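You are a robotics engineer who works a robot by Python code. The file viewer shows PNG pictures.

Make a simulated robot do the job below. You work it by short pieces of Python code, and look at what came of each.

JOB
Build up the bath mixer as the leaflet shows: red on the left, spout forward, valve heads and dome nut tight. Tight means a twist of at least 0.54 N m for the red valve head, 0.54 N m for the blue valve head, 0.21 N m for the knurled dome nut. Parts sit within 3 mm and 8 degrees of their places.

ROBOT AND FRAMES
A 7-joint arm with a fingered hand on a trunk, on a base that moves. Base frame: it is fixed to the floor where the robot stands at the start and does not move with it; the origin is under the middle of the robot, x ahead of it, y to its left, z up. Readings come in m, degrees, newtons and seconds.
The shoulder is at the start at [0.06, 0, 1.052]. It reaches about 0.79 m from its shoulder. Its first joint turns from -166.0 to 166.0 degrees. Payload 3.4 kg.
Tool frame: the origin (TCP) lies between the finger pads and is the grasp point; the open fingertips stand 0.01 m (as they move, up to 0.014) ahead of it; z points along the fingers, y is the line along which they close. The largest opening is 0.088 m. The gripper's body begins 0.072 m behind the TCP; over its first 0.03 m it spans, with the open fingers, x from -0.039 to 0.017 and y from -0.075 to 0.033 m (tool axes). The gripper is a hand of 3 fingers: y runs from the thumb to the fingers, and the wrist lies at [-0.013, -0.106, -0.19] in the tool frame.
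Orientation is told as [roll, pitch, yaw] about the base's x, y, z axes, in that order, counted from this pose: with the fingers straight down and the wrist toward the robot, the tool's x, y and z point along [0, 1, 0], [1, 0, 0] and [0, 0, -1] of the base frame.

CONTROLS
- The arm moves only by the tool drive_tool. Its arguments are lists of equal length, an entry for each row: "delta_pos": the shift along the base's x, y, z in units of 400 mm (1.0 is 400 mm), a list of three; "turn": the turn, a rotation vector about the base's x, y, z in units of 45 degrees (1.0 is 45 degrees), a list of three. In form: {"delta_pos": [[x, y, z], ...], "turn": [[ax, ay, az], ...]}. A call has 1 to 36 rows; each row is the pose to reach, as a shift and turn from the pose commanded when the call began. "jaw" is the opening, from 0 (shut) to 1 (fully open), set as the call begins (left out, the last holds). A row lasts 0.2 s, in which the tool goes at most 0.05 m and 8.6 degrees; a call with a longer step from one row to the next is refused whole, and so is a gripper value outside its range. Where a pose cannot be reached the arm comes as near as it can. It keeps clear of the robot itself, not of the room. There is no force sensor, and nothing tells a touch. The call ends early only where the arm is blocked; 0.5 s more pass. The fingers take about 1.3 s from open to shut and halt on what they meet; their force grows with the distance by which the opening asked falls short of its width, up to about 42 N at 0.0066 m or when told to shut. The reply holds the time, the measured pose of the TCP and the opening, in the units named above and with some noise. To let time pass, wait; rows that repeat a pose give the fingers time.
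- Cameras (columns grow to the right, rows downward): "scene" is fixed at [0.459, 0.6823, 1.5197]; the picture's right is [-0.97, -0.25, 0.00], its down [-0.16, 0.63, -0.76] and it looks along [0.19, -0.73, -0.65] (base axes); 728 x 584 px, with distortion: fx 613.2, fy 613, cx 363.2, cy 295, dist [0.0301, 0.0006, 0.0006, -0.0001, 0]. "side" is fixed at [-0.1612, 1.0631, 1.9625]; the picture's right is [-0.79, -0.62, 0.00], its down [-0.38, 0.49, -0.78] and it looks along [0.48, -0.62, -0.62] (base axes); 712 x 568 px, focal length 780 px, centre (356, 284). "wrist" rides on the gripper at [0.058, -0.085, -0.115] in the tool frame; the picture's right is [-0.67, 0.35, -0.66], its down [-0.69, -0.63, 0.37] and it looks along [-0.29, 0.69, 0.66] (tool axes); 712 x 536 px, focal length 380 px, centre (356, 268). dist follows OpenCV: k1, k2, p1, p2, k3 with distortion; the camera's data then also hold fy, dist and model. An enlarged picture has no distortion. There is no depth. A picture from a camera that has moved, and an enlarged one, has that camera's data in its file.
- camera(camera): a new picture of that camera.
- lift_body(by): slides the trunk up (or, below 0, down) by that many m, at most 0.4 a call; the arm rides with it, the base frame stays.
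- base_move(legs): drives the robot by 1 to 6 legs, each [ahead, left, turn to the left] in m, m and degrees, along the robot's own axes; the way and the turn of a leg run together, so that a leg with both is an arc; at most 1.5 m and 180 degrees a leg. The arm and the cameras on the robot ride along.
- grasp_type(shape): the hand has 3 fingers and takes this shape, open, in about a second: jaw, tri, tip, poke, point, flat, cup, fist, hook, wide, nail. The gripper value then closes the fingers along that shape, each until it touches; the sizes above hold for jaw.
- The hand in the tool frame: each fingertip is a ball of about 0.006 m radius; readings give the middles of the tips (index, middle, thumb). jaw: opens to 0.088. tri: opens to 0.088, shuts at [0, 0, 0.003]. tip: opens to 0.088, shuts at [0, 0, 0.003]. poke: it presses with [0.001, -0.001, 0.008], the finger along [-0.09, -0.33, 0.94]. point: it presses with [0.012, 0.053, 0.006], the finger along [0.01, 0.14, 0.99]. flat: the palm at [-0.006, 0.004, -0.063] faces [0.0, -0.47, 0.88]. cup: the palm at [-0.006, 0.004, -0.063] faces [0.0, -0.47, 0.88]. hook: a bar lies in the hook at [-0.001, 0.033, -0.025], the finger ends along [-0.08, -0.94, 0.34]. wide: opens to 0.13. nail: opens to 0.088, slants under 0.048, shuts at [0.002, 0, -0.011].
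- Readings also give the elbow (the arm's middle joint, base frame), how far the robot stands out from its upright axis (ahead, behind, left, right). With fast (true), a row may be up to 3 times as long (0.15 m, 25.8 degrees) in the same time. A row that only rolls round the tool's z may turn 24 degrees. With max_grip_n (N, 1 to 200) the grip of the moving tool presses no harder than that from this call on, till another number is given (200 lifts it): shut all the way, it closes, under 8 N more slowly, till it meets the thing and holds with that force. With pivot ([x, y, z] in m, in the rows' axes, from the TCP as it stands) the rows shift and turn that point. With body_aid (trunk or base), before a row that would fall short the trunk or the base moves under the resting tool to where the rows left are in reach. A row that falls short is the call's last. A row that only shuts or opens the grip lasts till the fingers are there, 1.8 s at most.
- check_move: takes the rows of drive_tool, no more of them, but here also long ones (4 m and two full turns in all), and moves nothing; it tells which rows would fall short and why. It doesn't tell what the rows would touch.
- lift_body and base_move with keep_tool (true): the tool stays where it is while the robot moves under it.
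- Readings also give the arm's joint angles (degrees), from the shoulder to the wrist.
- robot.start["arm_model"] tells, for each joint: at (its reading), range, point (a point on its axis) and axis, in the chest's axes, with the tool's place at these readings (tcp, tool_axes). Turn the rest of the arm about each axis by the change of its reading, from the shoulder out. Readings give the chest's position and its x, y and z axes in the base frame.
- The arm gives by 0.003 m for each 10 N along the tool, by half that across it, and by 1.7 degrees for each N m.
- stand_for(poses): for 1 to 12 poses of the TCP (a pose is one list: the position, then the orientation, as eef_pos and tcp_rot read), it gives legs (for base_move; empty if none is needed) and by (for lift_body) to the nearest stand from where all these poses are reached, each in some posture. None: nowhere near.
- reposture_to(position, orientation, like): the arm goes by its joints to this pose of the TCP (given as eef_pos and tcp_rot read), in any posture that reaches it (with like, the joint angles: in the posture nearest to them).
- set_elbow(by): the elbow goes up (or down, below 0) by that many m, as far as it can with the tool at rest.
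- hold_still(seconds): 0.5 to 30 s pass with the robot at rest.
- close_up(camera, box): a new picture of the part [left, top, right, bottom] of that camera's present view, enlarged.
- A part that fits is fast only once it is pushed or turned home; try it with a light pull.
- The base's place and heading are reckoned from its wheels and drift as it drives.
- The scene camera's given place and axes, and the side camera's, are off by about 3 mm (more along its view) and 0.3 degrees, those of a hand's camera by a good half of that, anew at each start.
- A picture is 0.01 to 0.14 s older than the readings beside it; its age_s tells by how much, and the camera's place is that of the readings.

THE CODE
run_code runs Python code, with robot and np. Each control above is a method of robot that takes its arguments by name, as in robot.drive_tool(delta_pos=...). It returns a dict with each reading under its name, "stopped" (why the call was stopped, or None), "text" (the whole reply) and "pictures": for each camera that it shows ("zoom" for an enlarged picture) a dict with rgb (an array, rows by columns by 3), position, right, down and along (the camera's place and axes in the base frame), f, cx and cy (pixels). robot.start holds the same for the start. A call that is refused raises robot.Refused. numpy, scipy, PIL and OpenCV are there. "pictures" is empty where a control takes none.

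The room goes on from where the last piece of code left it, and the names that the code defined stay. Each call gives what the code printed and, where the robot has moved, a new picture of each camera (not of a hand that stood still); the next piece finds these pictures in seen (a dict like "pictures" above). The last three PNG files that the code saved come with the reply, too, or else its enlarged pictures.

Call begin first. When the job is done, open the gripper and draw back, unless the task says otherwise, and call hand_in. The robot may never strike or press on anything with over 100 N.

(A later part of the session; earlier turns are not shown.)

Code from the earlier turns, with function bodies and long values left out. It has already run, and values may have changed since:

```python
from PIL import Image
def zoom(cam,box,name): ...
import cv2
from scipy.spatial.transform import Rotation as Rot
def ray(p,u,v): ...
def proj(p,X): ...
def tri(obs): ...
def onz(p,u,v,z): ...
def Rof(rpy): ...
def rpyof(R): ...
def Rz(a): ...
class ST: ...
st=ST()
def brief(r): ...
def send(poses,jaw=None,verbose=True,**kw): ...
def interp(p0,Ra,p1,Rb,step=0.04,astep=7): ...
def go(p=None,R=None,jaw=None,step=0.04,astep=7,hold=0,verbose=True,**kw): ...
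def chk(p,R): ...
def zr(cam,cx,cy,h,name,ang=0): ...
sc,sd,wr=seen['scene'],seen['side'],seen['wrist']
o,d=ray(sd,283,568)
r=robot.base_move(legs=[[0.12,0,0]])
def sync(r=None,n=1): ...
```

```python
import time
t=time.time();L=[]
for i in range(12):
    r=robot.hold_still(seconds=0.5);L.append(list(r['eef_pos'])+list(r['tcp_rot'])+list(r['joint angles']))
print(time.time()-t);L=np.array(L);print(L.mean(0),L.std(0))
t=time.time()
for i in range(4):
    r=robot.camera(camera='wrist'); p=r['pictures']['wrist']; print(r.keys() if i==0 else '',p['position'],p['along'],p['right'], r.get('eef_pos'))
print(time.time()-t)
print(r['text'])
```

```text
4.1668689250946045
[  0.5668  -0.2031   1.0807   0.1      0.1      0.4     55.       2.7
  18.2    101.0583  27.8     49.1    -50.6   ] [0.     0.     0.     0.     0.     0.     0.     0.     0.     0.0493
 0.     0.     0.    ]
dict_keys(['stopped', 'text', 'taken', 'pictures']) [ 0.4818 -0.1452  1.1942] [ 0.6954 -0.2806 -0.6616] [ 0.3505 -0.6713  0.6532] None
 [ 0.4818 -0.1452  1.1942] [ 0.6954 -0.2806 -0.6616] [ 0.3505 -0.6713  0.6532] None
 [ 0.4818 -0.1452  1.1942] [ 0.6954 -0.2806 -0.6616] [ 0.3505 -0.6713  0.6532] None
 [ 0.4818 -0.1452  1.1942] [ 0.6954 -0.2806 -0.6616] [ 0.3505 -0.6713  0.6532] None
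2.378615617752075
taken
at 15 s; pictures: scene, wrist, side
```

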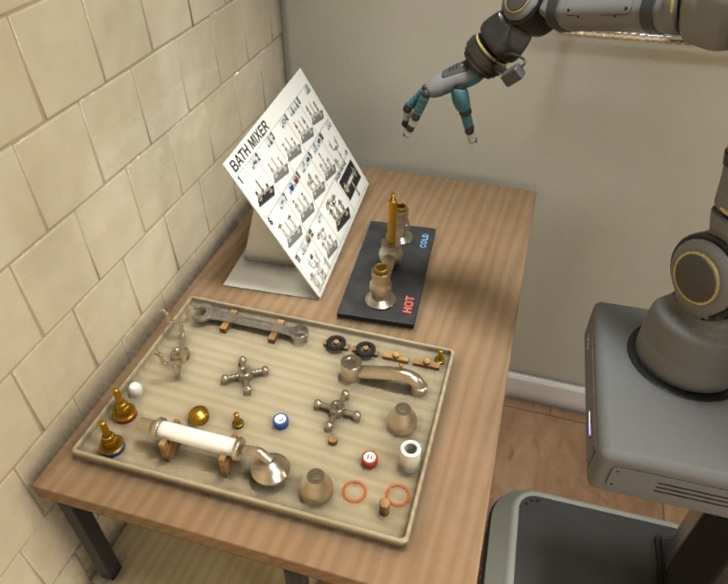

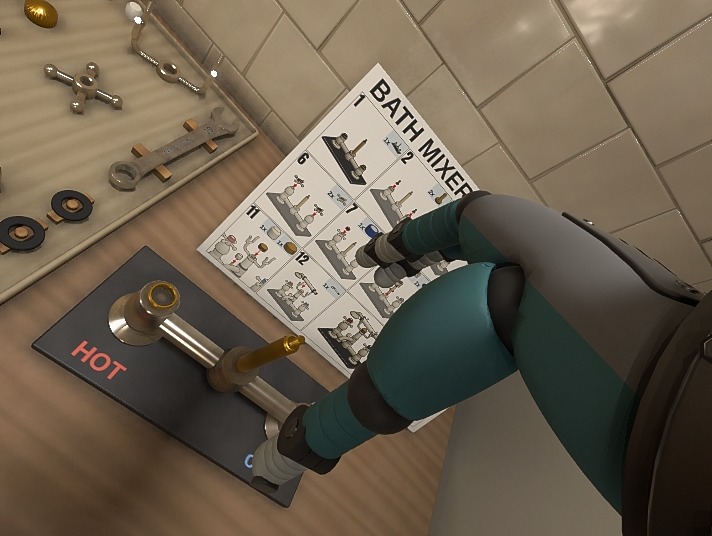

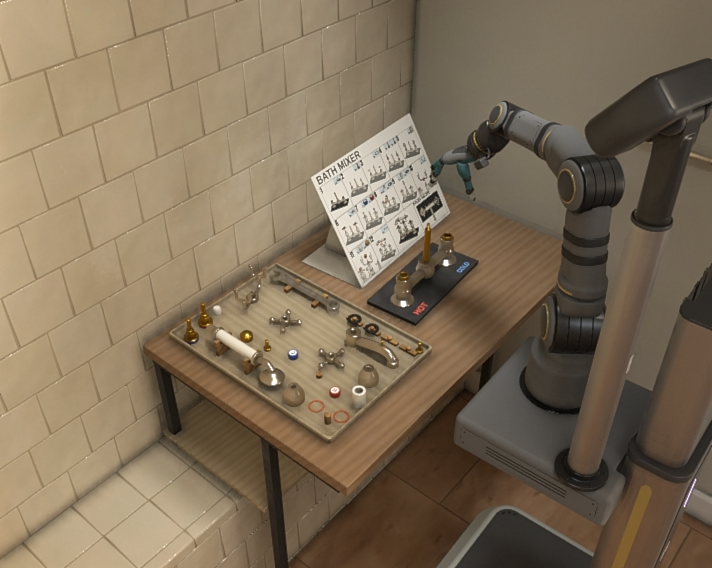

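```python
st.p=np.array([0.5668,-0.2031,1.0807]);st.R=Rof([0.1,0.1,0.4])
def camR(p): return np.array([p['right'],p['down'],p['along']]).T
L=[]
for i in range(12):
    r=go([0.5668+0.01*(i%2),-0.2031,1.0807],verbose=False)
    p=r['pictures'].get('wrist') or robot.camera(camera='wrist')['pictures']['wrist']
    Rm=Rof(r['tcp_rot'])
    L.append(np.r_[(np.array(r['eef_pos'])-st.p)*1000,r['tcp_rot'],st.R.T@(p['position']-st.p)*1000,Rot.from_matrix(st.R.T@camR(p)).as_rotvec(degrees=True),r['joint angles'][:4]])
np.set_printoptions(precision=2,linewidth=200);print(np.array(L));print(np.array(L).std(0));np.set_printoptions(precision=4)
print(r['pictures'].keys())
```

```text
[[   0.      0.      0.      0.1     0.1     0.4    58.69  -84.79 -113.25  -41.63   46.99  131.03   55.      2.7    18.2   101.1 ]
 [   0.8     0.5     1.3     0.2     0.1     0.1    59.79  -83.99 -113.85  -41.64   46.84  131.1    54.      4.6    18.7    99.  ]
 [  -0.2     0.7     0.9     0.1     0.      0.2    58.19  -84.2  -113.65  -41.75   47.02  131.02   54.8     2.8    18.    101.  ]
 [  -0.7    -0.2     1.8     0.1     0.      0.2    59.5   -85.39 -114.35  -41.68   46.93  131.03   53.9     4.6    18.4    99.  ]
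 [   0.3     0.5     1.      0.1     0.      0.2    59.49  -84.19 -113.95  -41.78   47.    130.99   54.6     2.7    17.9   101.1 ]
 [   0.7     0.9     0.5     0.2     0.      0.2    58.58  -83.59 -114.15  -41.78   46.87  130.98   53.6     4.6    18.3    99.  ]
 [  -0.1     0.3     0.2     0.     -0.1     0.2    59.89  -84.89 -114.55  -41.71   47.04  131.03   54.5     2.6    17.7   101.2 ]
 [  -0.9     0.3     0.3     0.2     0.2     0.2    59.19  -84.99 -113.85  -41.58   46.93  131.05   53.6     4.5    18.1    99.  ]
 [   0.8     1.4     1.      0.1    -0.1     0.2    59.29  -84.09 -113.75  -41.9    46.96  131.01   54.3     2.6    17.5   101.1 ]
 [   0.9    -0.2     0.      0.3     0.      0.2    59.19  -84.49 -113.95  -41.58   46.88  131.     53.4     4.6    17.9    98.9 ]
 [   0.2     1.5     1.3     0.1    -0.1     0.     58.98  -84.09 -113.05  -41.86   46.87  131.06   54.2     2.7    17.4   101.  ]
 [   1.1     1.1     0.6     0.2     0.      0.1    60.29  -84.58 -113.05  -41.7    46.9   131.13   53.2     4.7    17.8    99.  ]]
[0.62 0.55 0.55 0.08 0.09 0.09 0.57 0.49 0.45 0.1  0.06 0.04 0.55 0.96 0.36 1.05]
dict_keys([])
at 23 s; pictures: scene, wrist, side
```

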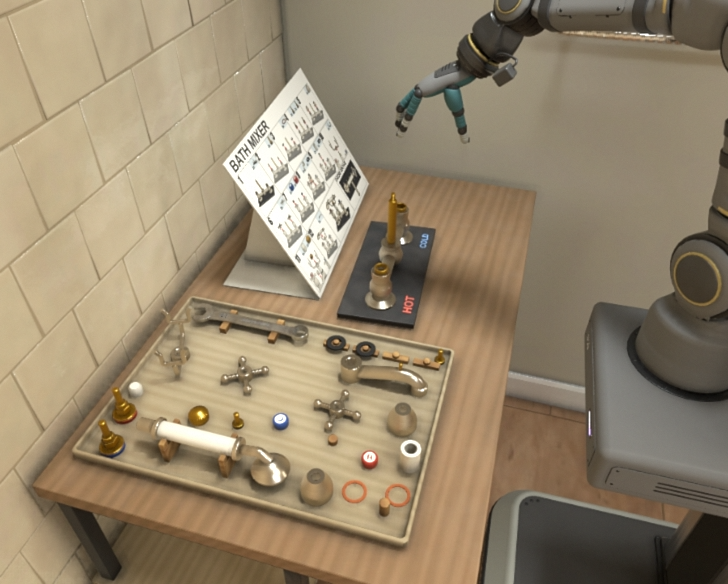

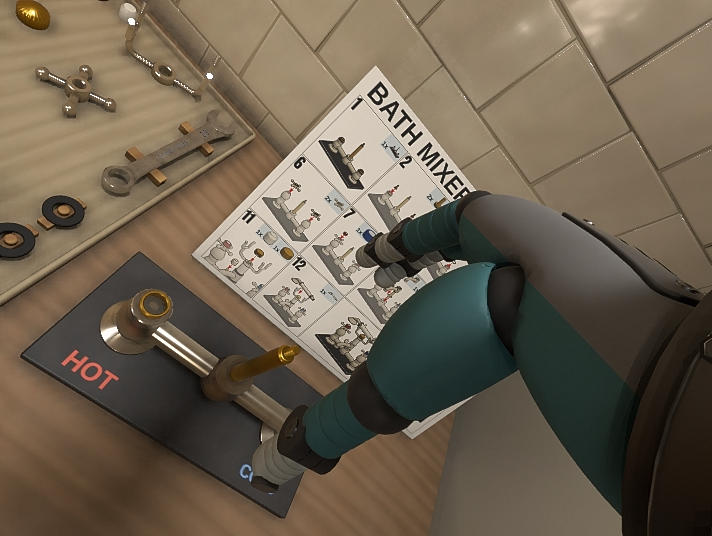

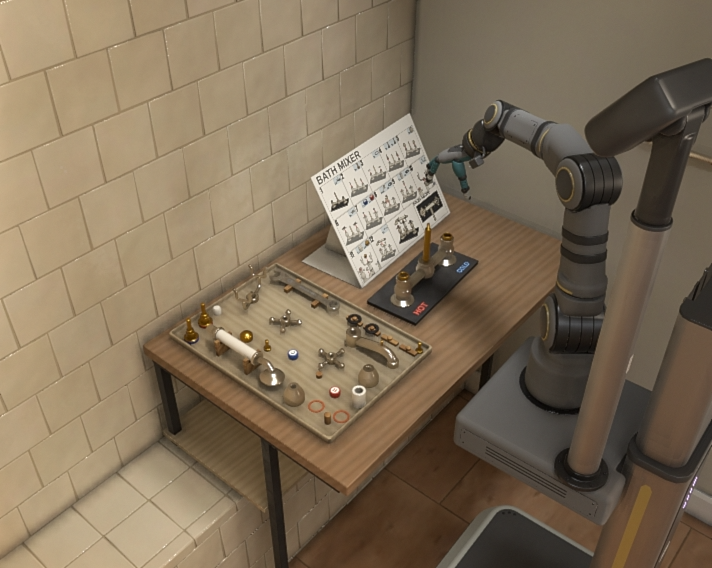

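```python
st.p=st.p+np.array([0.2,0.6,0.8])*1e-3; st.R=Rof([0.14,0.0,0.2])
def wpic(): return robot.camera(camera='wrist')['pictures']['wrist']
def zat(cam,X,h=45,base=None,name=None):
    if base is None: base=robot.camera(camera=cam)['pictures'][cam]
    u,v=proj(base,X)
    return zr(cam,u,v,h,name)
LM=dict(hot=[0.644,-0.165,0.852],post=[0.643,-0.243,0.94],cold=[0.644,-0.325,0.852])
SV=[]
def survey(p,rpy,targets,h=45):
    r=go(p,rpy,hold=1)
    if r['stopped']: return None
    w=wpic(); d=dict(w=w,eef=np.array(r['eef_pos']),rot=np.array(r['tcp_rot']),cp=st.p.copy(),cR=st.R.copy(),z={})
    for k,X in targets.items():
        u,v=proj(w,X)
        if 15<u<700 and 15<v<520: d['z'][k]=zr('wrist',u,v,h,None)
    SV.append(d);return d
for p,rpy in [([0.62,-0.33,1.01],[0,0,0]),([0.62,-0.25,1.01],[0,0,0]),([0.60,-0.2,1.01],[0,0,-45]),([0.60,-0.22,1.01],[0,0,-90]),([0.60,-0.3,1.01],[0,15,-60]),([0.62,-0.3,1.01],[0,-15,25]),([0.62,-0.3,1.01],[-20,0,0]),([0.6,-0.3,1.01],[20,0,-20])]:
    t=chk(p,rpy)
    if t.startswith('every'): survey(p,rpy,LM)
    else: print(p,rpy,t)
def sheet(ims,name,cols=3,scale=0.5):
    ims=[cv2.resize(i,None,fx=scale,fy=scale,interpolation=cv2.INTER_AREA) if scale!=1 else i for i in ims]
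    h=max(i.shape[0] for i in ims);w=max(i.shape[1] for i in ims);rows=(len(ims)+cols-1)//cols
    o=np.zeros((rows*h,cols*w,3),np.uint8)
    for k,i in enumerate(ims): o[k//cols*h:k//cols*h+i.shape[0],k%cols*w:k%cols*w+i.shape[1]]=i
    Image.fromarray(o).save(name+'.png')
sheet([d['w']['rgb'] for d in SV],'s1',3,0.6)
sheet([z['rgb'] for d in SV for z in d['z'].values()],'s2',6,0.3)
```

```text
t=24.0 pos=[ 0.619  -0.3291  1.01  ] rot=[0.2 0.2 0.3] open=0.0875 stop=None q=[54.8, 33.6, 13.9, 72.8, 23.5, 49.7, -56.6]
t=24.9 pos=[ 0.6189 -0.2502  1.0105] rot=[0.1 0.1 0.2] open=0.0875 stop=None q=[50.8, 21.6, 15.9, 90.9, 24.8, 40.7, -52.7]
t=26.8 pos=[ 0.6001 -0.2014  1.0114] rot=[  0.1   0.1 -45.1] open=0.0875 stop=None q=[16.8, 7.9, -5.3, 108.1, -25.0, 32.0, 40.8]
t=28.6 pos=[ 0.6001 -0.219   1.0106] rot=[  0.2   0.1 -90.1] open=0.0875 stop=None q=[6.3, 20.7, -11.4, 91.4, -35.9, 61.6, 89.2]
t=30.3 pos=[ 0.5991 -0.3015  1.0109] rot=[  0.3  14.9 -59.9] open=0.0875 stop=None q=[32.8, 28.4, -2.3, 76.1, -9.6, 55.6, 29.3]
t=33.8 pos=[ 0.6189 -0.302   1.0096] rot=[ -0.2 -14.8  24.7] open=0.0875 stop=None q=[77.2, 43.7, 42.9, 73.3, 25.2, 56.1, -84.2]
t=35.6 pos=[ 0.6187 -0.3002  1.0087] rot=[-19.9   0.1  -0.1] open=0.0875 stop=None q=[53.2, 20.5, 20.3, 94.3, 2.5, 25.9, -45.2]
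t=37.5 pos=[ 0.5989 -0.3002  1.0091] rot=[ 20.    0.2 -20. ] open=0.0875 stop=None q=[67.3, 28.5, 24.9, 85.6, 28.8, 45.0, -37.6]
at 37 s; pictures: scene, wrist, side, s1.png, s2.png
```

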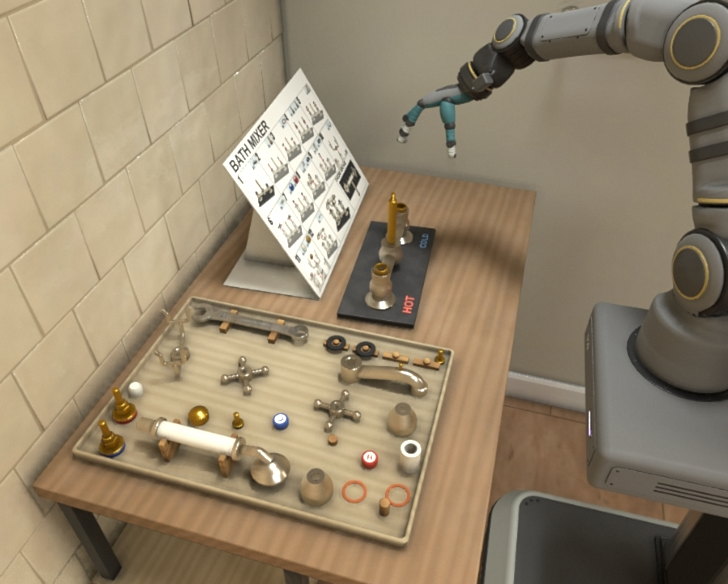

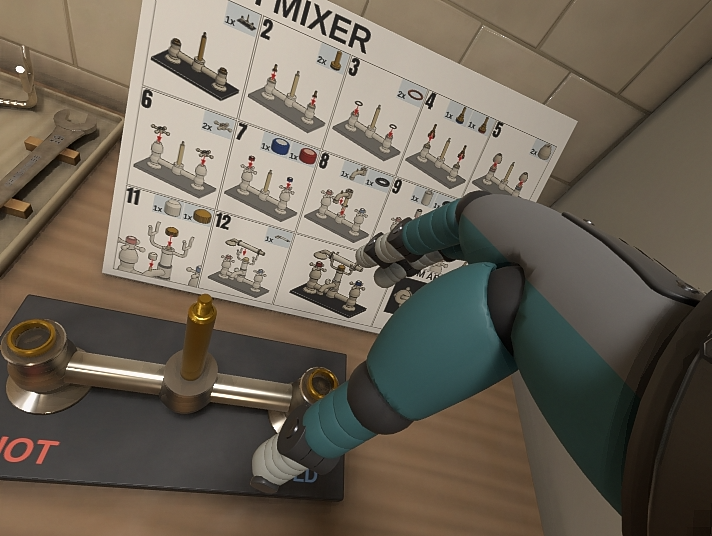

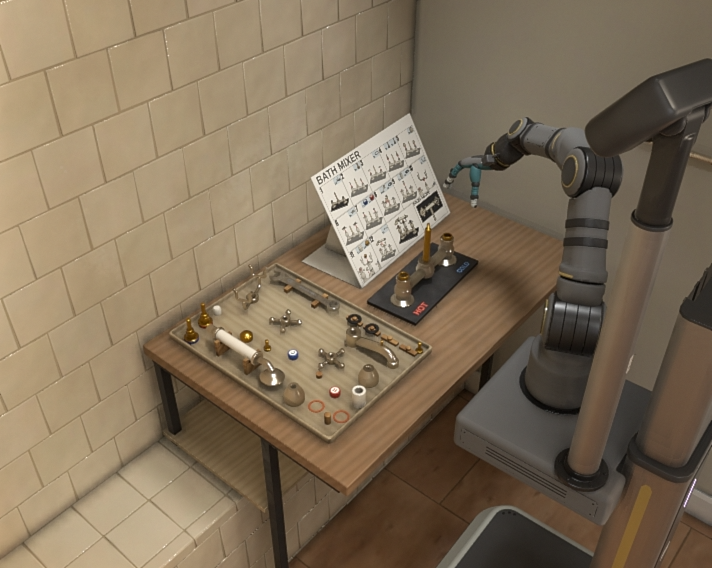

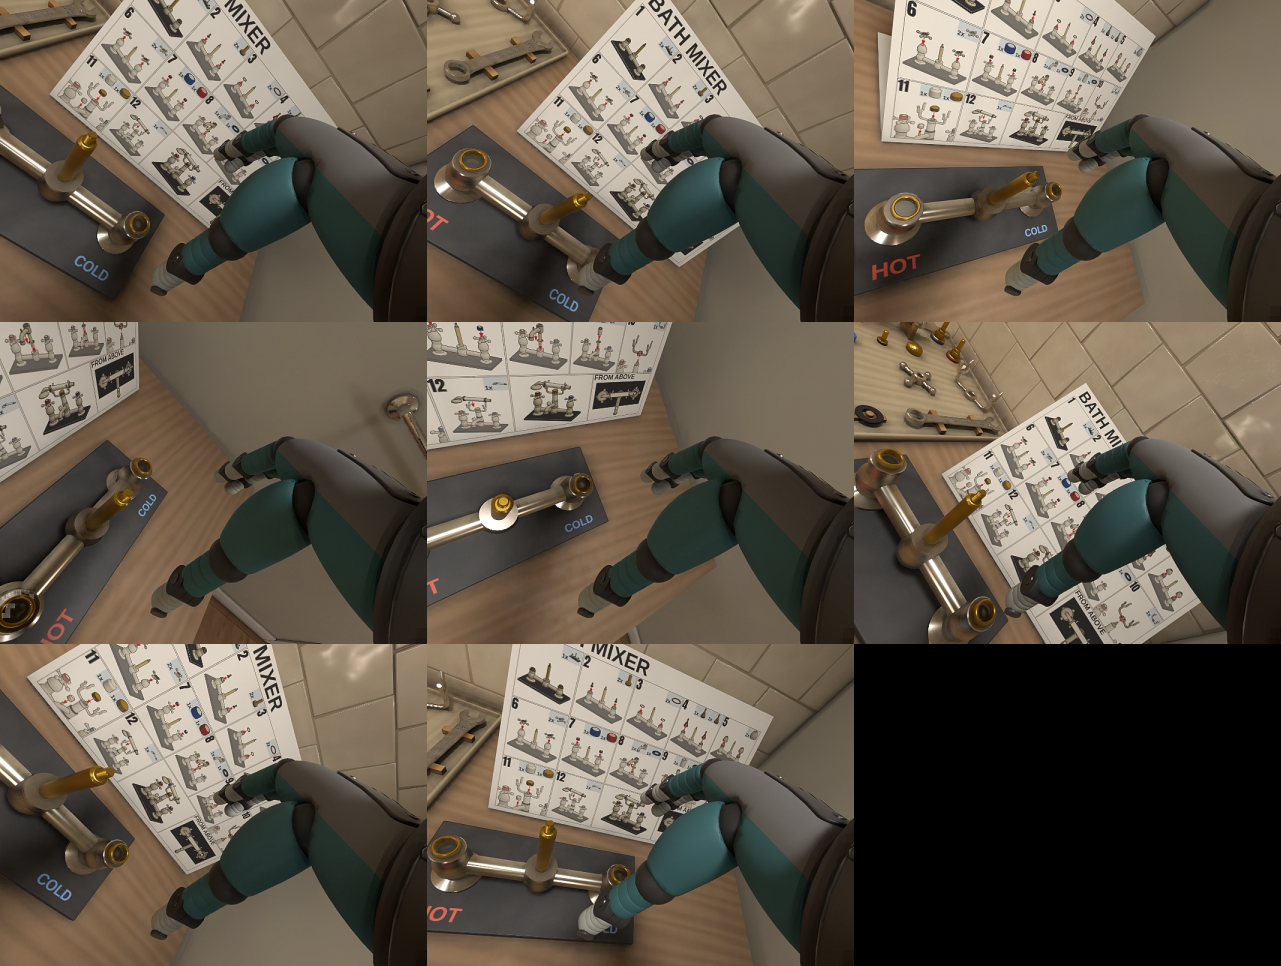

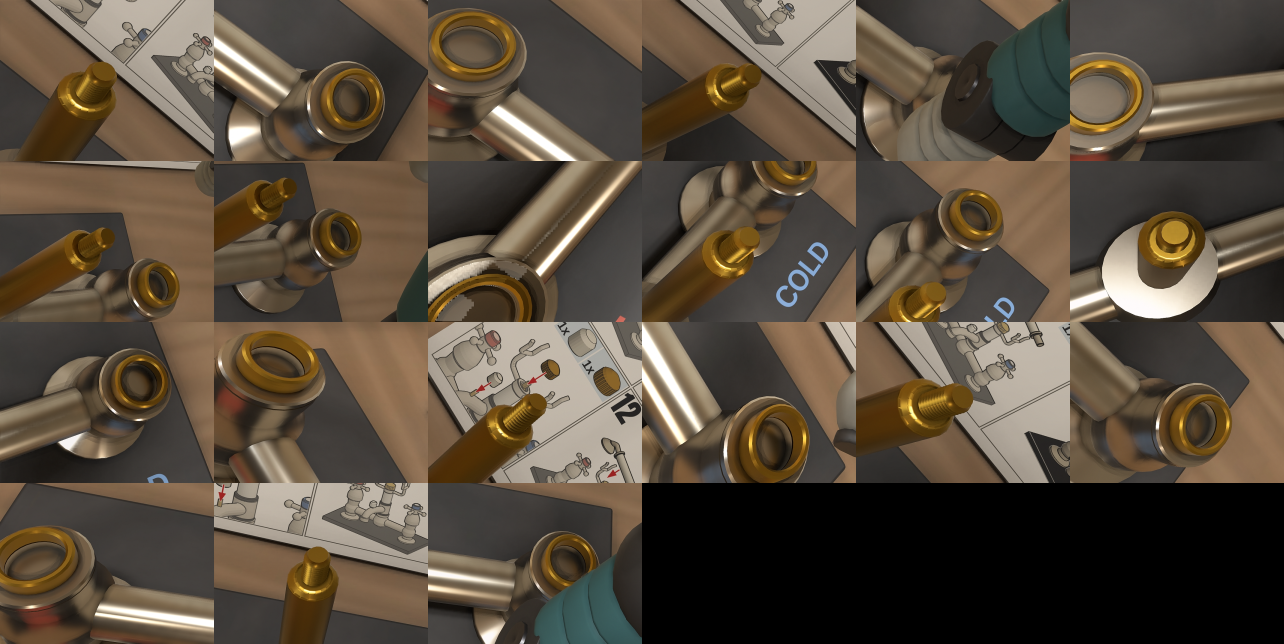

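```python
from scipy.optimize import least_squares
from scipy.sparse import lil_matrix
handmask=np.full((536,712),255,np.uint8)
cv2.fillPoly(handmask,[np.array([[240,470],[285,400],[345,365],[375,295],[345,255],[370,222],[480,180],[580,200],[712,280],[712,536],[610,536],[510,385],[390,445],[275,502]])],0)
sift=cv2.SIFT_create(nfeatures=5000,contrastThreshold=0.02)
def feats(p,mask=handmask):
    g=cv2.cvtColor(p['rgb'],cv2.COLOR_RGB2GRAY)
    k,d=sift.detectAndCompute(g,mask)
    return np.array([x.pt for x in k])-0.25,d   # opencv SIFT has a +0.25 px bias
def tracks(pics,tol=0.004):
    F=[feats(p) for p in pics];bf=cv2.BFMatcher();par={}
    def find(a):
        while par.setdefault(a,a)!=a: a=par[a]
        return a
    for i in range(len(pics)):
        for j in range(i+1,len(pics)):
            if np.linalg.norm(pics[i]['position']-pics[j]['position'])>0.35: continue
            for m,n in bf.knnMatch(F[i][1],F[j][1],k=2):
                if m.distance<0.75*n.distance:
                    a=F[i][0][m.queryIdx];b=F[j][0][m.trainIdx]
                    X,e=tri([(pics[i],*a),(pics[j],*b)])
                    if max(e)<tol/2 and 0.7<X[2]<1.3 and 0.35<X[0]<1.15:
                        par[find((i,round(a[0],2),round(a[1],2)))]=find((j,round(b[0],2),round(b[1],2)))
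    T={}
    for a in list(par): T.setdefault(find(a),[]).append(a)
    return [t for t in T.values() if len({a[0] for a in t})==len(t)]
pics=[d['w'] for d in SV]
T=tracks(pics);print(len(T),np.bincount([len(t) for t in T]))
# nominal hand-eye from readings
HE_t=np.mean([Rof(d['rot']).T@(d['w']['position']-d['eef']) for d in SV],0)
HE_R=Rot.from_matrix([Rof(d['rot']).T@camR(d['w']) for d in SV]).mean().as_matrix()
print(HE_t,HE_R.T, pics[0]['f'],pics[0]['cx'],pics[0]['cy'])
for d in SV: print((d['eef']-d['cp'])*1000,(d['w']['position']-d['cR']@HE_t-d['cp'])*1000, Rot.from_matrix(camR(d['w'])@HE_R.T@d['cR'].T).as_rotvec(degrees=True))
```

```text
775 [  0   0 341 185 129  66  41  13]
[ 0.0582 -0.0847 -0.1133] [[-0.6701  0.3477 -0.6558]
 [-0.6853 -0.6292  0.3667]
 [-0.2851  0.6952  0.6599]] 380.4 356.0 268.0
[-1.   0.9  0. ] [-2.4267  1.5404  1.2157] [0.2565 0.1297 0.2096]
[-1.1 -0.2  0.5] [ 0.1733 -0.8596  0.0157] [-0.0067  0.0636  0.0869]
[ 0.1 -1.4  1.4] [ 0.348  -0.2981  1.5157] [ 0.1589  0.0935 -0.1341]
[0.1 1.  0.6] [-1.1596 -0.1733  2.3157] [ 0.1363 -0.1671 -0.1214]
[-0.9 -1.5  0.9] [-1.6337 -2.6184  0.6607] [ 0.1511 -0.3365  0.0604]
[-1.1 -2.  -0.4] [-1.1224 -2.1541 -1.1092] [-0.2366 -0.0627 -0.2528]
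[-1.3 -0.2 -1.3] [-1.5267 -0.6976 -0.6607] [ 0.205   0.1844 -0.0815]
[-1.1 -0.2 -0.9] [ 0.4265  0.2927 -0.7442] [0.056  0.1896 0.0505]
at 37 s; pictures: none, as the robot has not moved
```

```python
HE_t0=np.array([0.0582,-0.0848,-0.1142]);HE_R0=HE_R.copy()
def toolmeas(d):
    R1=Rof(d['rot']);R2=camR(d['w'])@HE_R0.T
    R=Rot.from_matrix([R1,R2]).mean().as_matrix()
    return (d['eef']+d['w']['position']-R@HE_t0)/2,R
def BA(SV,T,fixHE=None):
    n=len(SV);pics=[d['w'] for d in SV];TM=[toolmeas(d) for d in SV]
    X0=np.array([tri([(pics[i],u,v) for i,u,v in t])[0] for t in T])
    ci=np.array([a[0] for t in T for a in t]);pi=np.array([k for k,t in enumerate(T) for a in t]);uv=np.array([a[1:] for t in T for a in t])
    def cams(x):
        het=HE_t0+x[:3]*1e-3;heR=Rot.from_rotvec(x[3:6]*1e-3).as_matrix()@HE_R0
        q=x[6:6+6*n].reshape(n,6)
        Rt=Rot.from_rotvec(q[:,3:]*1e-3).as_matrix()@np.array([m[1] for m in TM]);pt=np.array([m[0] for m in TM])+q[:,:3]*1e-3
        return pt+Rt@het,Rt@heR,q
    def f(x):
        C,R,q=cams(x);X=X0+x[6+6*n:].reshape(-1,3)*1e-3
        Y=np.einsum('nij,ni->nj',R[ci],X[pi]-C[ci])
        e=((Y[:,:2]/Y[:,2:]*380.4+[355.5,267.5]-uv)/0.35).ravel()
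        e=np.sign(e)*np.sqrt(2*np.log1p(e*e/2))
        return np.r_[e,(q/[.45,.45,.45,1.1,1.1,1.1]).ravel(),x[:6]/[2,2,2,3,3,3]]
    N=6+6*n+3*len(T);m=2*len(ci);Sp=lil_matrix((m+6*n+6,N),dtype=int)
    for k in range(len(ci)):
        Sp[2*k:2*k+2,:6]=1;Sp[2*k:2*k+2,6+6*ci[k]:12+6*ci[k]]=1;Sp[2*k:2*k+2,6+6*n+3*pi[k]:9+6*n+3*pi[k]]=1
    for k in range(6*n):Sp[m+k,6+k]=1
    for k in range(6):Sp[m+6*n+k,k]=1
    # Gauss-Newton with sparse Jacobian
    from scipy.optimize._numdiff import approx_derivative,group_columns
    import scipy.sparse as sp, scipy.sparse.linalg as spl
    Sp=Sp.tocsr();g=group_columns(Sp);x=np.zeros(N)
    for it in range(25):
        r=f(x);J=approx_derivative(f,x,sparsity=(Sp,g),abs_step=1e-4,method='2-point').tocsc()
        H=(J.T@J+sp.eye(N)*1e-4).tocsc();dx=-spl.spsolve(H,J.T@r);s=1
        while (f(x+s*dx)**2).sum()>(r**2).sum() and s>1e-3:s/=2
        x+=s*dx
    C,R,q=cams(x);lu=spl.splu(H);cov=np.array([lu.solve(np.eye(N)[k])[:6] for k in range(6)])
    print('HE',x[:6],'sd',np.sqrt(np.diag(cov)),'rms',np.sqrt(np.mean(f(x)[:m]**2)));print(np.round(q,2))
    return x,C,R,X0+x[6+6*n:].reshape(-1,3)*1e-3
x,C,Rc,XP=BA(SV,T)
```

```text
HE [-0.6633  0.7841  1.7052  1.9356 -0.7938 -2.2052] sd [0.3963 0.5876 0.9628 0.8673 0.8925 1.6997] rms 0.7729099761581627
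[[ 0.39 -0.35  0.1   0.44  0.84  0.09]
 [-0.34 -0.06 -0.1  -0.92 -1.73 -0.57]
 [ 0.02  0.26 -0.63  0.41 -0.11  1.51]
 [ 0.19 -0.27 -0.36 -0.09  0.01 -0.33]
 [-0.02  0.37 -0.1   0.82  0.89 -0.51]
 [ 0.1   0.51  0.25 -0.1  -0.06  0.45]
 [ 0.32 -0.13  0.44  0.34  0.65  0.05]
 [-0.65 -0.3   0.41 -0.28 -0.43 -0.75]]
at 37 s; pictures: none, as the robot has not moved
```

```python
go([0.58,-0.1,1.02],[0,0,0])
for p,rpy in [([0.54,-0.08,0.93],[0,0,0]),([0.62,-0.06,0.93],[0,10,-30]),([0.60,0.0,0.92],[0,0,40]),([0.56,0.08,0.92],[0,10,0]),([0.56,0.16,0.92],[0,10,10]),([0.6,0.2,0.92],[0,10,60]),([0.68,0.14,0.92],[0,0,40]),([0.72,0.08,0.92],[0,0,0]),([0.79,0.1,0.92],[0,-10,10]),([0.76,0.0,0.93],[0,-10,-20])]:
    t=chk(p,rpy)
    if t.startswith('every'): survey(p,rpy,{})
    else: print(p,rpy,t)
sheet([d['w']['rgb'] for d in SV[8:14]],'s1',3,0.7)
sheet([d['w']['rgb'] for d in SV[14:]],'s2',2,0.8)
```

```text
t=39.3 pos=[ 0.5797 -0.0998  1.0194] rot=[ 0.  -0.2  0. ] open=0.0875 stop=None q=[57.3, -3.7, 35.5, 118.7, 28.8, 32.1, -41.5]
t=40.6 pos=[ 0.5394 -0.0801  0.9302] rot=[ 0.1 -0.2  0. ] open=0.0875 stop=None q=[51.8, -2.1, 31.7, 136.4, 53.7, 16.2, -68.2]
t=42.0 pos=[ 0.621  -0.0605  0.9276] rot=[ -0.2   9.8 -30. ] open=0.0875 stop=None q=[22.5, 17.1, 19.2, 110.6, -32.7, 32.1, 49.3]
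t=44.7 pos=[ 0.5993 -0.0013  0.918 ] rot=[-0.1 -0.4 39.9] open=0.0875 stop=None q=[72.7, 36.9, 70.5, 116.6, -12.0, 25.1, -44.4]
t=46.3 pos=[0.5584 0.0799 0.9184] rot=[ 0.2 10.   0.1] open=0.0875 stop=None q=[23.9, 7.9, 37.4, 125.6, -25.9, 23.5, 33.6]
t=47.3 pos=[0.5618 0.1614 0.9204] rot=[-0.3 10.1  9.9] open=0.0875 stop=None q=[12.1, 14.3, 38.6, 119.0, -34.4, 27.3, 41.2]
t=49.4 pos=[0.6002 0.1991 0.9197] rot=[-0.1  9.9 60. ] open=0.0875 stop=None q=[28.6, 42.0, 61.7, 99.3, -30.7, 38.2, -20.6]
t=51.1 pos=[0.6804 0.1395 0.919 ] rot=[ 0.2 -0.1 40.1] open=0.0875 stop=None q=[32.6, 42.9, 54.5, 95.6, -29.5, 25.6, -13.4]
t=53.2 pos=[0.719  0.0814 0.9198] rot=[-0.2  0.2 -0.1] open=0.0875 stop=None q=[3.0, 32.1, 15.5, 93.2, -35.7, 22.2, 36.7]
t=54.4 pos=[0.7885 0.1002 0.918 ] rot=[ 0.  -9.9  9.8] open=0.0875 stop=None q=[5.6, 43.6, 19.4, 80.0, -38.0, 13.2, 26.8]
t=55.9 pos=[ 0.7611 -0.0008  0.9283] rot=[  0.2  -9.9 -20.1] open=0.0875 stop=None q=[-16.1, 35.1, -15.3, 90.8, -41.3, 15.9, 63.0]
at 56 s; pictures: scene, wrist, side, s1.png, s2.png
```

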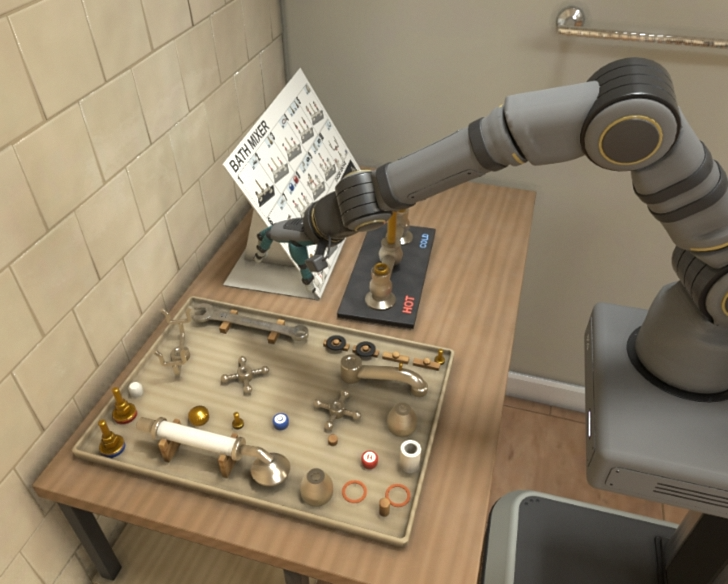

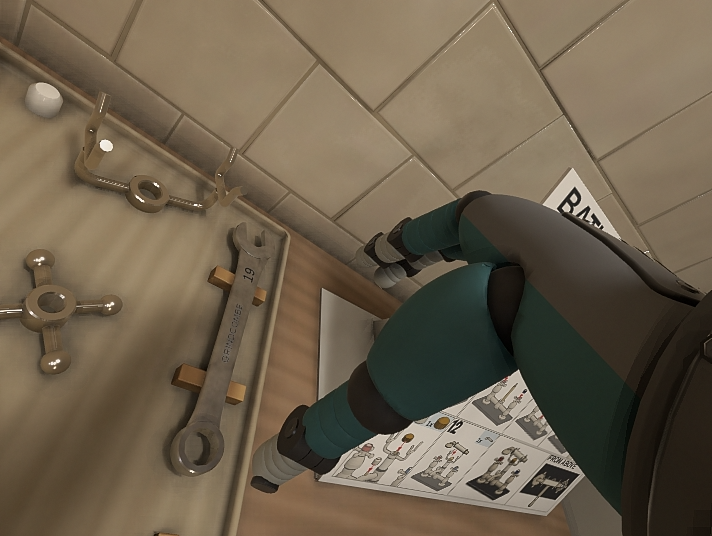

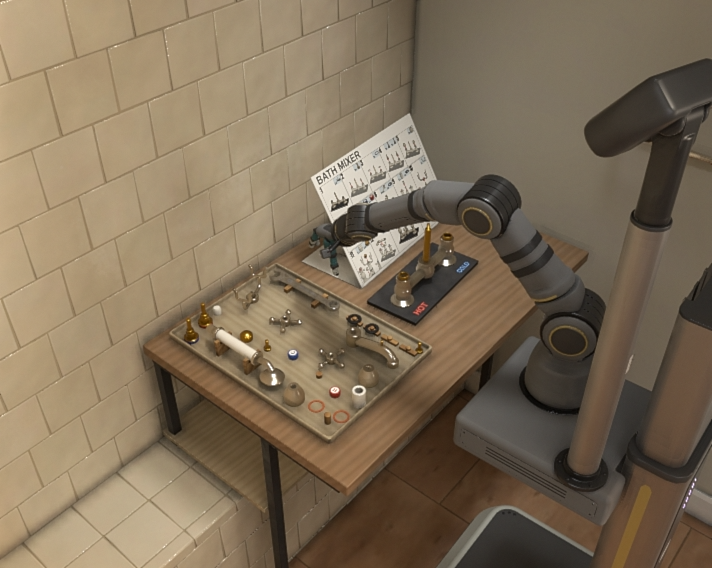

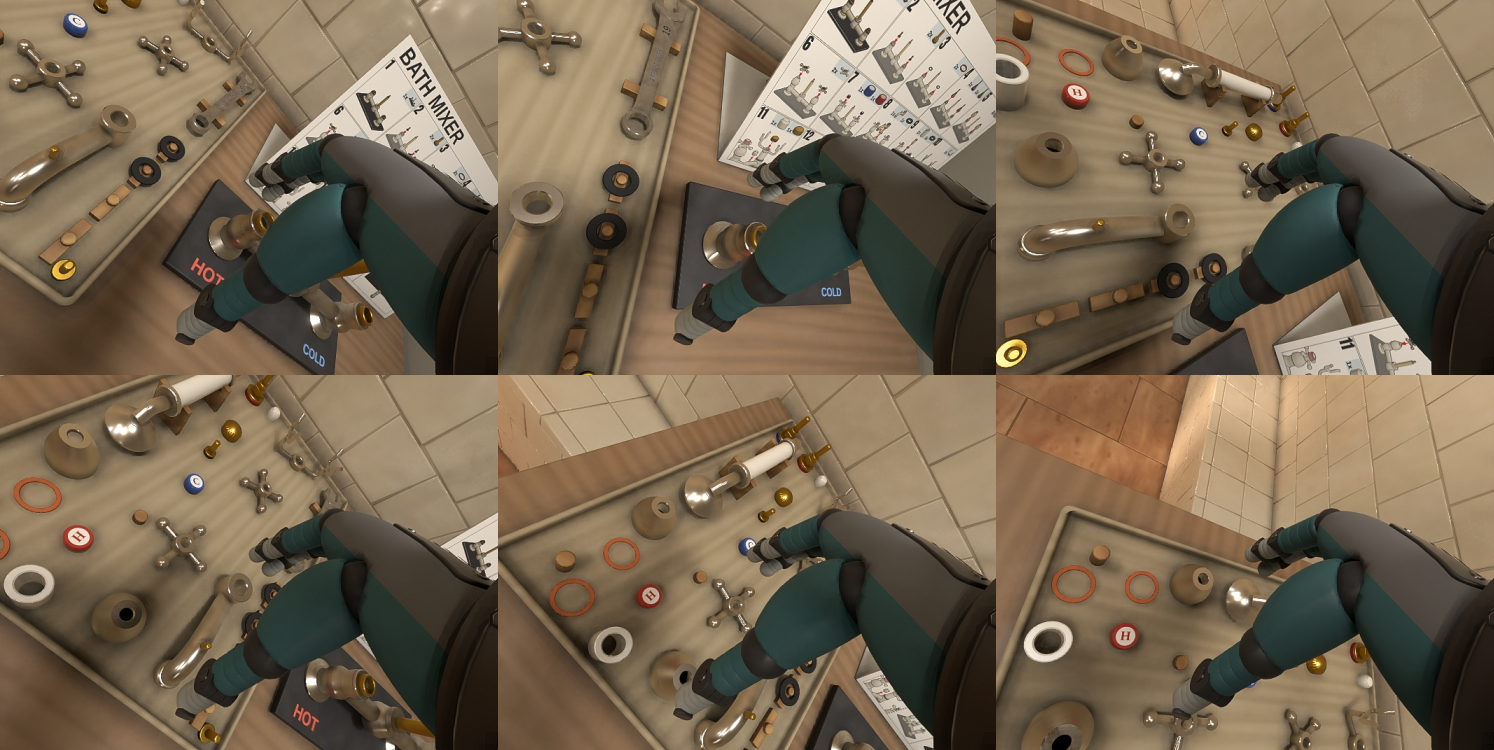

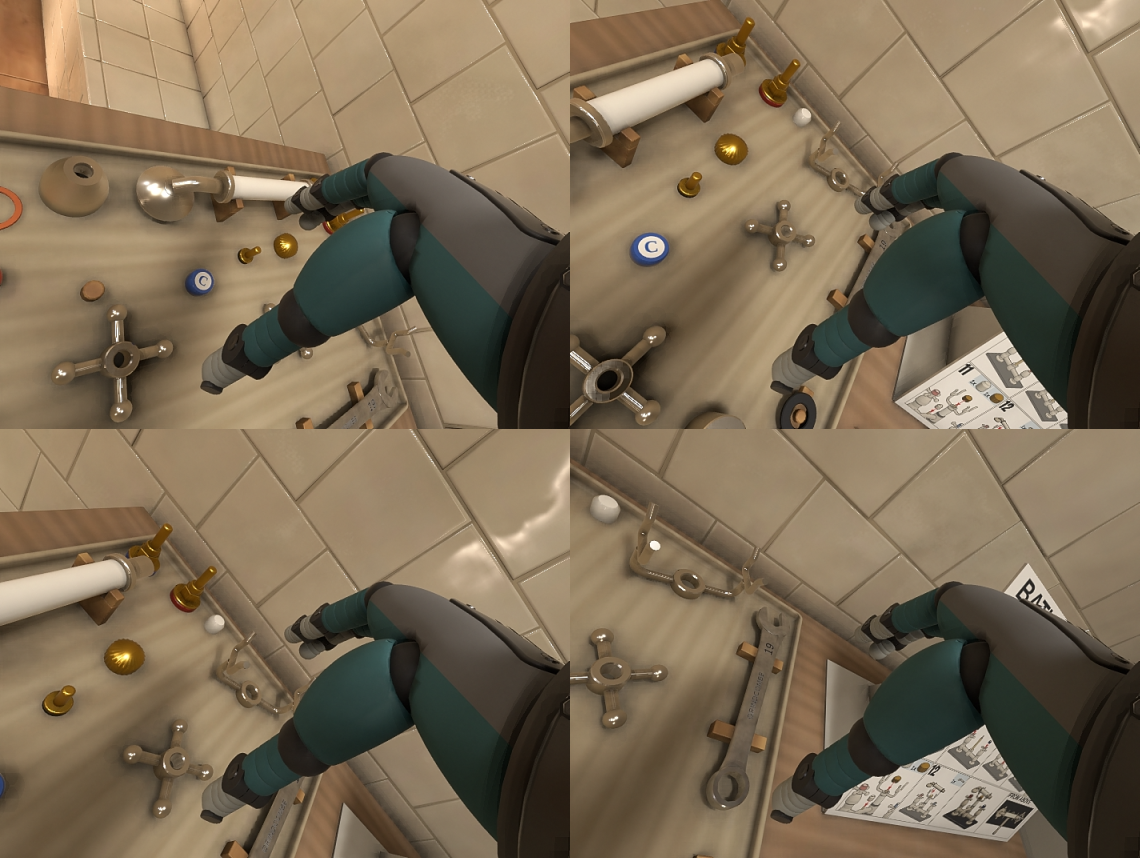

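```python
T=tracks([d['w'] for d in SV],tol=0.003);print(len(T))
x,C,Rc,XP=BA(SV,T)
HE_t=HE_t0+x[:3]*1e-3;HE_R=Rot.from_rotvec(x[3:6]*1e-3).as_matrix()@HE_R0
def setpose(p,C,R):
    q=dict(p);q['position']=np.array(C);q['right'],q['down'],q['along']=R.T;q['cx']=p['cx']-0.5;q['cy']=p['cy']-0.5;return q
for d,c,r in zip(SV,C,Rc):
    d['W']=setpose(d['w'],c,r);d['Z']={k:setpose(z,c,r) for k,z in d['z'].items()}
def ortho(p,c,z,half,n=300):
    # top view: image up = +x, image left = +y
    g=(np.arange(n)+0.5)/n*2*half-half
    xx,yy=np.meshgrid(c[0]-g,c[1]-g,indexing='ij')
    uv=proj(p,np.stack([xx.ravel(),yy.ravel(),np.full(xx.size,z)],1)).reshape(n,n,2).astype(np.float32)
    return cv2.remap(p['rgb'],uv[...,0],uv[...,1],cv2.INTER_CUBIC)
def visible(d,X):
    u,v=proj(d['W'],X)
    return 20<u<692 and 20<v<516 and handmask[int(v),int(u)]>0 and (np.array(X)-d['W']['position'])@d['W']['along']>0
for d in SV: 
    print(np.round((d['W']['position']-camR(d['W'])@HE_R.T@HE_t-d['cp'])*1000,1),np.round(Rot.from_matrix(camR(d['W'])@HE_R.T@d['cR'].T).as_rotvec(degrees=True),2))
lo=XP[(XP[:,2]<0.8)&(XP[:,0]<0.72)]
print(np.round(lo[np.argsort(lo[:,2])][::3],4))
```

```text
1140
HE [-0.6851  0.1929  0.6722  2.1815 -0.1532 -0.9595] sd [0.2352 0.254  0.6286 0.618  0.4684 0.7066] rms 0.7668322449913995
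[[ 0.39 -0.5   0.01  0.4   0.51 -0.04]
 [-0.19  0.11 -0.11 -0.74 -1.83 -0.54]
 [ 0.33  0.5  -0.6   0.32  0.29  1.41]
 [ 0.24 -0.38 -0.35 -0.01  0.34 -0.15]
 [-0.01  0.11 -0.21  0.85  0.73 -0.44]
 [ 0.18  0.51  0.28 -0.   -0.39  0.39]
 [ 0.35 -0.29  0.21  0.33  0.61 -0.19]
 [-0.49 -0.31  0.52 -0.43 -0.56 -0.99]
 [-0.4   0.22  0.03 -0.34  0.94 -0.25]
 [-0.6  -0.35  0.13 -0.57 -0.93  0.21]
 [ 0.57 -0.02  0.13 -0.16  0.79 -1.67]
 [ 0.4   0.63  0.42  0.33 -0.88  1.96]
 [ 0.1   0.35 -0.31  0.61  0.55  0.31]
 [ 0.16 -0.14 -0.07 -0.46 -0.04  0.14]
 [-0.4  -0.23 -0.24 -0.65 -0.69 -0.22]
 [-0.31 -0.62 -0.41 -0.08 -0.06 -0.86]
 [ 0.19  0.09  0.23  0.89  0.81  0.38]
 [-0.45  0.36  0.4   0.18 -0.29  0.42]]
[-1.3  1.1 -0.1] [0.25 0.19 0.25]
[-0.6 -0.3 -0.4] [ 0.   -0.02  0.11]
[ 0.4 -0.3  0.3] [ 0.17  0.06 -0.04]
[-0.2  0.1  0.5] [ 0.12 -0.16 -0.12]
[-0.9 -1.8 -0. ] [ 0.15 -0.28  0.02]
[-0.8 -2.  -0.9] [-0.25 -0.   -0.28]
[-1.2 -0.9 -1.4] [ 0.17  0.18 -0.1 ]
[-0.9 -0.1 -0.9] [ 0.04  0.16 -0.03]
[-0.7  0.7 -0.5] [ 0.09 -0.11  0.01]
[ 0.3 -0.6 -2.2] [-0.27 -0.18  0.02]
[-0.1 -1.4 -1.8] [ 0.13 -0.2  -0.17]
[-0.6  0.5 -1.1] [ 0.13 -0.03  0.22]
[ 1.7  1.9 -1. ] [-0.21  0.15 -0.01]
[ 0.5 -0.6 -1.3] [-0.02 -0.2   0.06]
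[-0.2 -0.5 -1.4] [ 0.09 -0.03  0.07]
[-1.   1.1 -0.7] [-0.26  0.16 -0.12]
[-1.3  0.5 -2.1] [ 0.05  0.16 -0.17]
[-0.2 -0.7 -1.3] [ 0.18  0.04 -0.04]
[[ 0.6496  0.0822  0.7402]
 [ 0.6253 -0.1308  0.7582]
 [ 0.6494  0.1494  0.7622]
 [ 0.61    0.2343  0.7636]
 [ 0.7099 -0.4008  0.7653]
 [ 0.667  -0.0132  0.7666]
 [ 0.6654 -0.0208  0.7686]
 [ 0.6689 -0.0141  0.7716]
 [ 0.669   0.1129  0.772 ]
 [ 0.6375  0.0789  0.7723]
 [ 0.5978 -0.3408  0.7727]
 [ 0.5907 -0.1318  0.773 ]
 [ 0.5931 -0.3568  0.7733]
 [ 0.595  -0.3539  0.7738]
 [ 0.5924 -0.3267  0.7739]
 [ 0.5939 -0.3623  0.774 ]
 [ 0.5988 -0.3305  0.7741]
 [ 0.5897 -0.3568  0.7742]
 [ 0.5949 -0.1556  0.7743]
 [ 0.6409  0.086   0.7749]
 [ 0.6009 -0.3585  0.7752]
 [ 0.688   0.2454  0.7758]
 [ 0.6121  0.1186  0.7762]
 [ 0.6414  0.0885  0.7765]
 [ 0.6272  0.1153  0.7774]
 [ 0.6924  0.2485  0.7786]
 [ 0.5788  0.1889  0.7791]
 [ 0.6384  0.1131  0.7816]
 [ 0.6448  0.1169  0.7836]
 [ 0.6519  0.1239  0.7849]
 [ 0.6494  0.1132  0.7875]
 [ 0.649  -0.2711  0.794 ]]
at 56 s; pictures: none, as the robot has not moved
```

```python
from scipy.ndimage import map_coordinates,gaussian_filter
def circ(c,r,n=72,ax=None):
    a=np.arange(n)*2*np.pi/n
    P=np.stack([r*np.cos(a),r*np.sin(a),0*a],1)
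    if ax is not None:
        ax=np.array(ax)/np.linalg.norm(ax);v=np.cross([0,0,1],ax);s=np.linalg.norm(v)
        if s>1e-9:P=P@Rot.from_rotvec(v/s*np.arctan2(s,ax[2])).as_matrix().T
    return np.array(c)+P
def over(p,circles,pts=(),crop=None,size=400):
    # crop=(X,half_m): cut round a world point and scale to size
    im=p['rgb'];o=np.zeros(2);s=1
    if crop is not None:
        X,h=crop;uv=proj(p,X);hp=h*p['f']/((np.array(X)-p['position'])@p['along']);s=size/(2*hp);o=uv-hp
        im=cv2.warpAffine(im,np.array([[s,0,-o[0]*s],[0,s,-o[1]*s]]),(size,size),flags=cv2.INTER_CUBIC)
    im=np.ascontiguousarray(im).copy()
    cols=[(0,255,0),(0,255,255),(255,0,255),(255,255,255),(255,60,60)]
    for k,c in enumerate(circles):
        for u,v in (proj(p,circ(c[0],c[1],36,c[2] if len(c)>2 else None))-o)*s:
            cv2.circle(im,(int(round(u*8)),int(round(v*8))),8,cols[k%5],-1,cv2.LINE_AA,3)
    for X in pts:
        u,v=(proj(p,X)-o)*s;cv2.drawMarker(im,(int(round(u)),int(round(v))),(255,0,0),cv2.MARKER_CROSS,12,1)
    return im
def edges(p,c,r,w,n=72,ax=None,score=None):
    P=circ(c,r,n,ax);uv=proj(p,P);t=np.roll(uv,-1,0)-np.roll(uv,1,0);nr=np.stack([t[:,1],-t[:,0]],1);nr/=np.linalg.norm(nr,axis=1)[:,None]
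    if np.mean(np.sum(nr*(uv-uv.mean(0)),1))<0:nr=-nr
    pxm=p['f']/((np.array(c)-p['position'])@p['along']);W=max(1.5,w*pxm);s=np.linspace(-W,W,41)
    Q=uv[:,None]+s[None,:,None]*nr[:,None]
    key='_g' if score is None else '_g'+score.__name__
    if key not in p:
        im=p['rgb'].astype(float)
        if score is not None: im=score(im)[...,None]
        p[key]=gaussian_filter(im,(0.9,0.9,0))
    im=p[key];V=np.stack([map_coordinates(im[...,k],[Q[...,1],Q[...,0]],order=3 if False else 1,mode='nearest') for k in range(im.shape[2])],-1)
    G=np.gradient(gaussian_filter(V,(0,max(0.6,0.5/(s[1]-s[0])),0)),s,axis=1)
    g=np.linalg.norm(G,axis=2) if score is None else -G[...,0]
    k=g.argmax(1);ok=(k>0)&(k<40)&(uv[:,0]>2)&(uv[:,1]>2)&(uv[:,0]<im.shape[1]-3)&(uv[:,1]<im.shape[0]-3)&(g.max(1)>1.0)
    return Q[np.arange(n),k],nr,ok,pxm,g.max(1)
def fitc(views,c,r,w=(0.002,0.001,0.0006,0.0004),free='xyzr',score=None,verbose=True,sel=None):
    x=np.r_[c,r]*1e3;idx=['xyzr'.index(k) for k in free]
    for ww in w:
        E=[edges(p,x[:3]/1e3,x[3]/1e3,ww,score=score) for p in views]
        if sel is not None: E=[(e[0],e[1],e[2]&sel(p,circ(x[:3]/1e3,x[3]/1e3),x[:3]/1e3),e[3],e[4]) for p,e in zip(views,E)]
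        def f(y):
            z=x.copy();z[idx]=y;P=circ(z[:3]/1e3,z[3]/1e3)
            return np.concatenate([(np.sum((proj(p,P)-e[0])*e[1],1)/e[3]*1e3)[e[2]] for p,e in zip(views,E)])
        s=least_squares(f,x[idx],loss='cauchy',f_scale=max(0.08,ww*150));x[idx]=s.x
    if verbose: print('fit',np.round(x,2),'n',len(s.fun),'med',round(np.median(abs(s.fun)),3))
    return x[:3]/1e3,x[3]/1e3
def gold(im): return (im[...,0]-im[...,2])/(im[...,0]+10)*200
def cen(p,f=gold,th=140):
    m=(f(p['rgb'].astype(float))>th).astype(np.uint8);return m
ims=[ortho(SV[i]['Z']['cold'],[0.644,-0.325],0.852,0.025) for i in (0,2,3,4,5,6)]+[ortho(SV[i]['W'],[0.644,-0.16],0.852,0.025) for i in (1,2,5,7,11,12)]
sheet(ims,'s1',6,0.8)
Image.fromarray(SV[4]['Z']['cold']['rgb']).save('z1.png');Image.fromarray(SV[1]['Z']['hot']['rgb']).save('z2.png')
```

```text
at 56 s; pictures: s1.png, z1.png, z2.png
```

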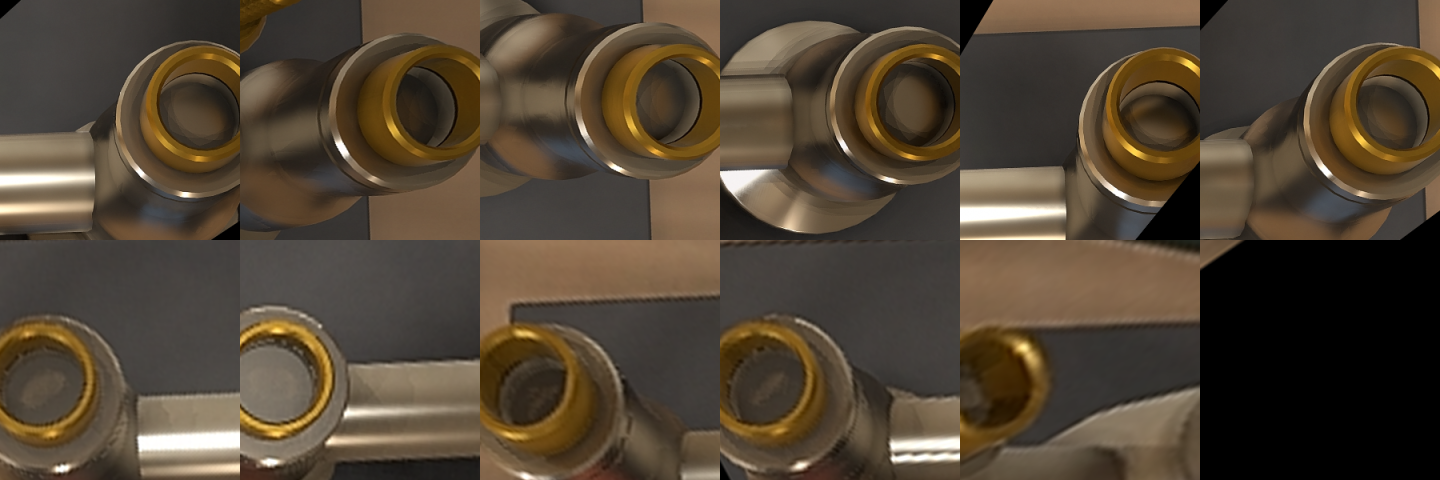

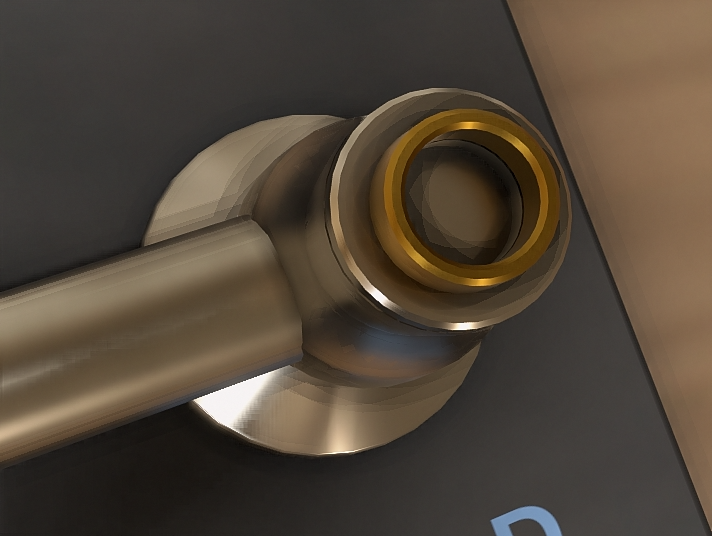

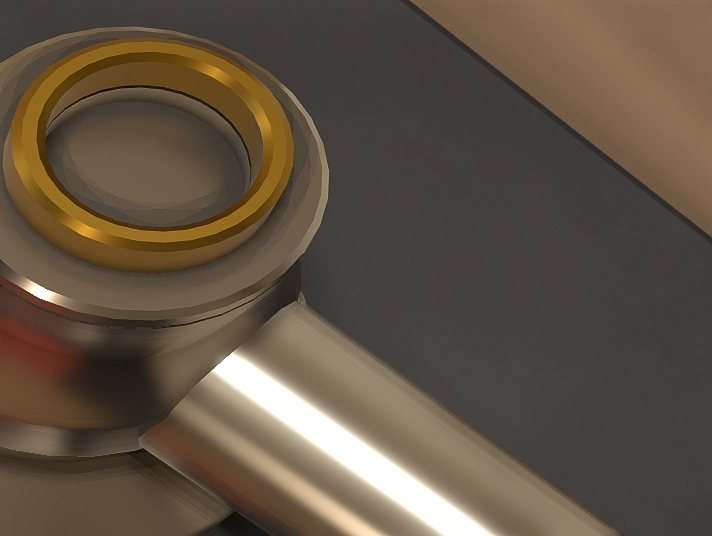

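```python
Vc=[SV[i]['Z']['cold'] for i in (0,2,3,4,5,6)]
cc,rc=fitc(Vc,[0.6477,-0.3402,0.852],0.0108,w=(0.0007,0.0005,0.0004))
Vh=[SV[i]['Z']['hot'] for i in (1,2,3,5,7)]
ch,rh=fitc(Vh,[0.640,-0.1433,0.852],0.0108,w=(0.0007,0.0005,0.0004))
c2,r2=fitc(Vc,cc-[0,0,0.0075],0.0167,w=(0.001,0.0005,0.0004))
c3,r3=fitc(Vc,cc-[0,0,0.001],0.0095,w=(0.0005,0.0004))
ims=[over(p,[(cc,rc),(c2,r2),(c3,r3)],crop=(cc,0.022)) for p in Vc]+[over(p,[(ch,rh)],crop=(ch,0.022)) for p in Vh]
sheet(ims,'s1',4,1)
Vp=[d['Z']['post'] for d in SV[:8]]
cp=(cc+ch)/2;cp[2]=0.942
sheet([over(p,[(cp,0.003)],crop=(cp,0.018),size=360) for p in Vp],'s2',4,1)
```

```text
fit [ 648.33 -341.4   850.85   10.79] n 428 med 0.138
fit [ 640.02 -143.29  851.27   10.79] n 267 med 0.126
fit [ 647.8  -342.78  842.93   16.96] n 413 med 0.053
fit [ 648.55 -341.42  849.37    9.59] n 349 med 0.209
at 56 s; pictures: s1.png, s2.png
```

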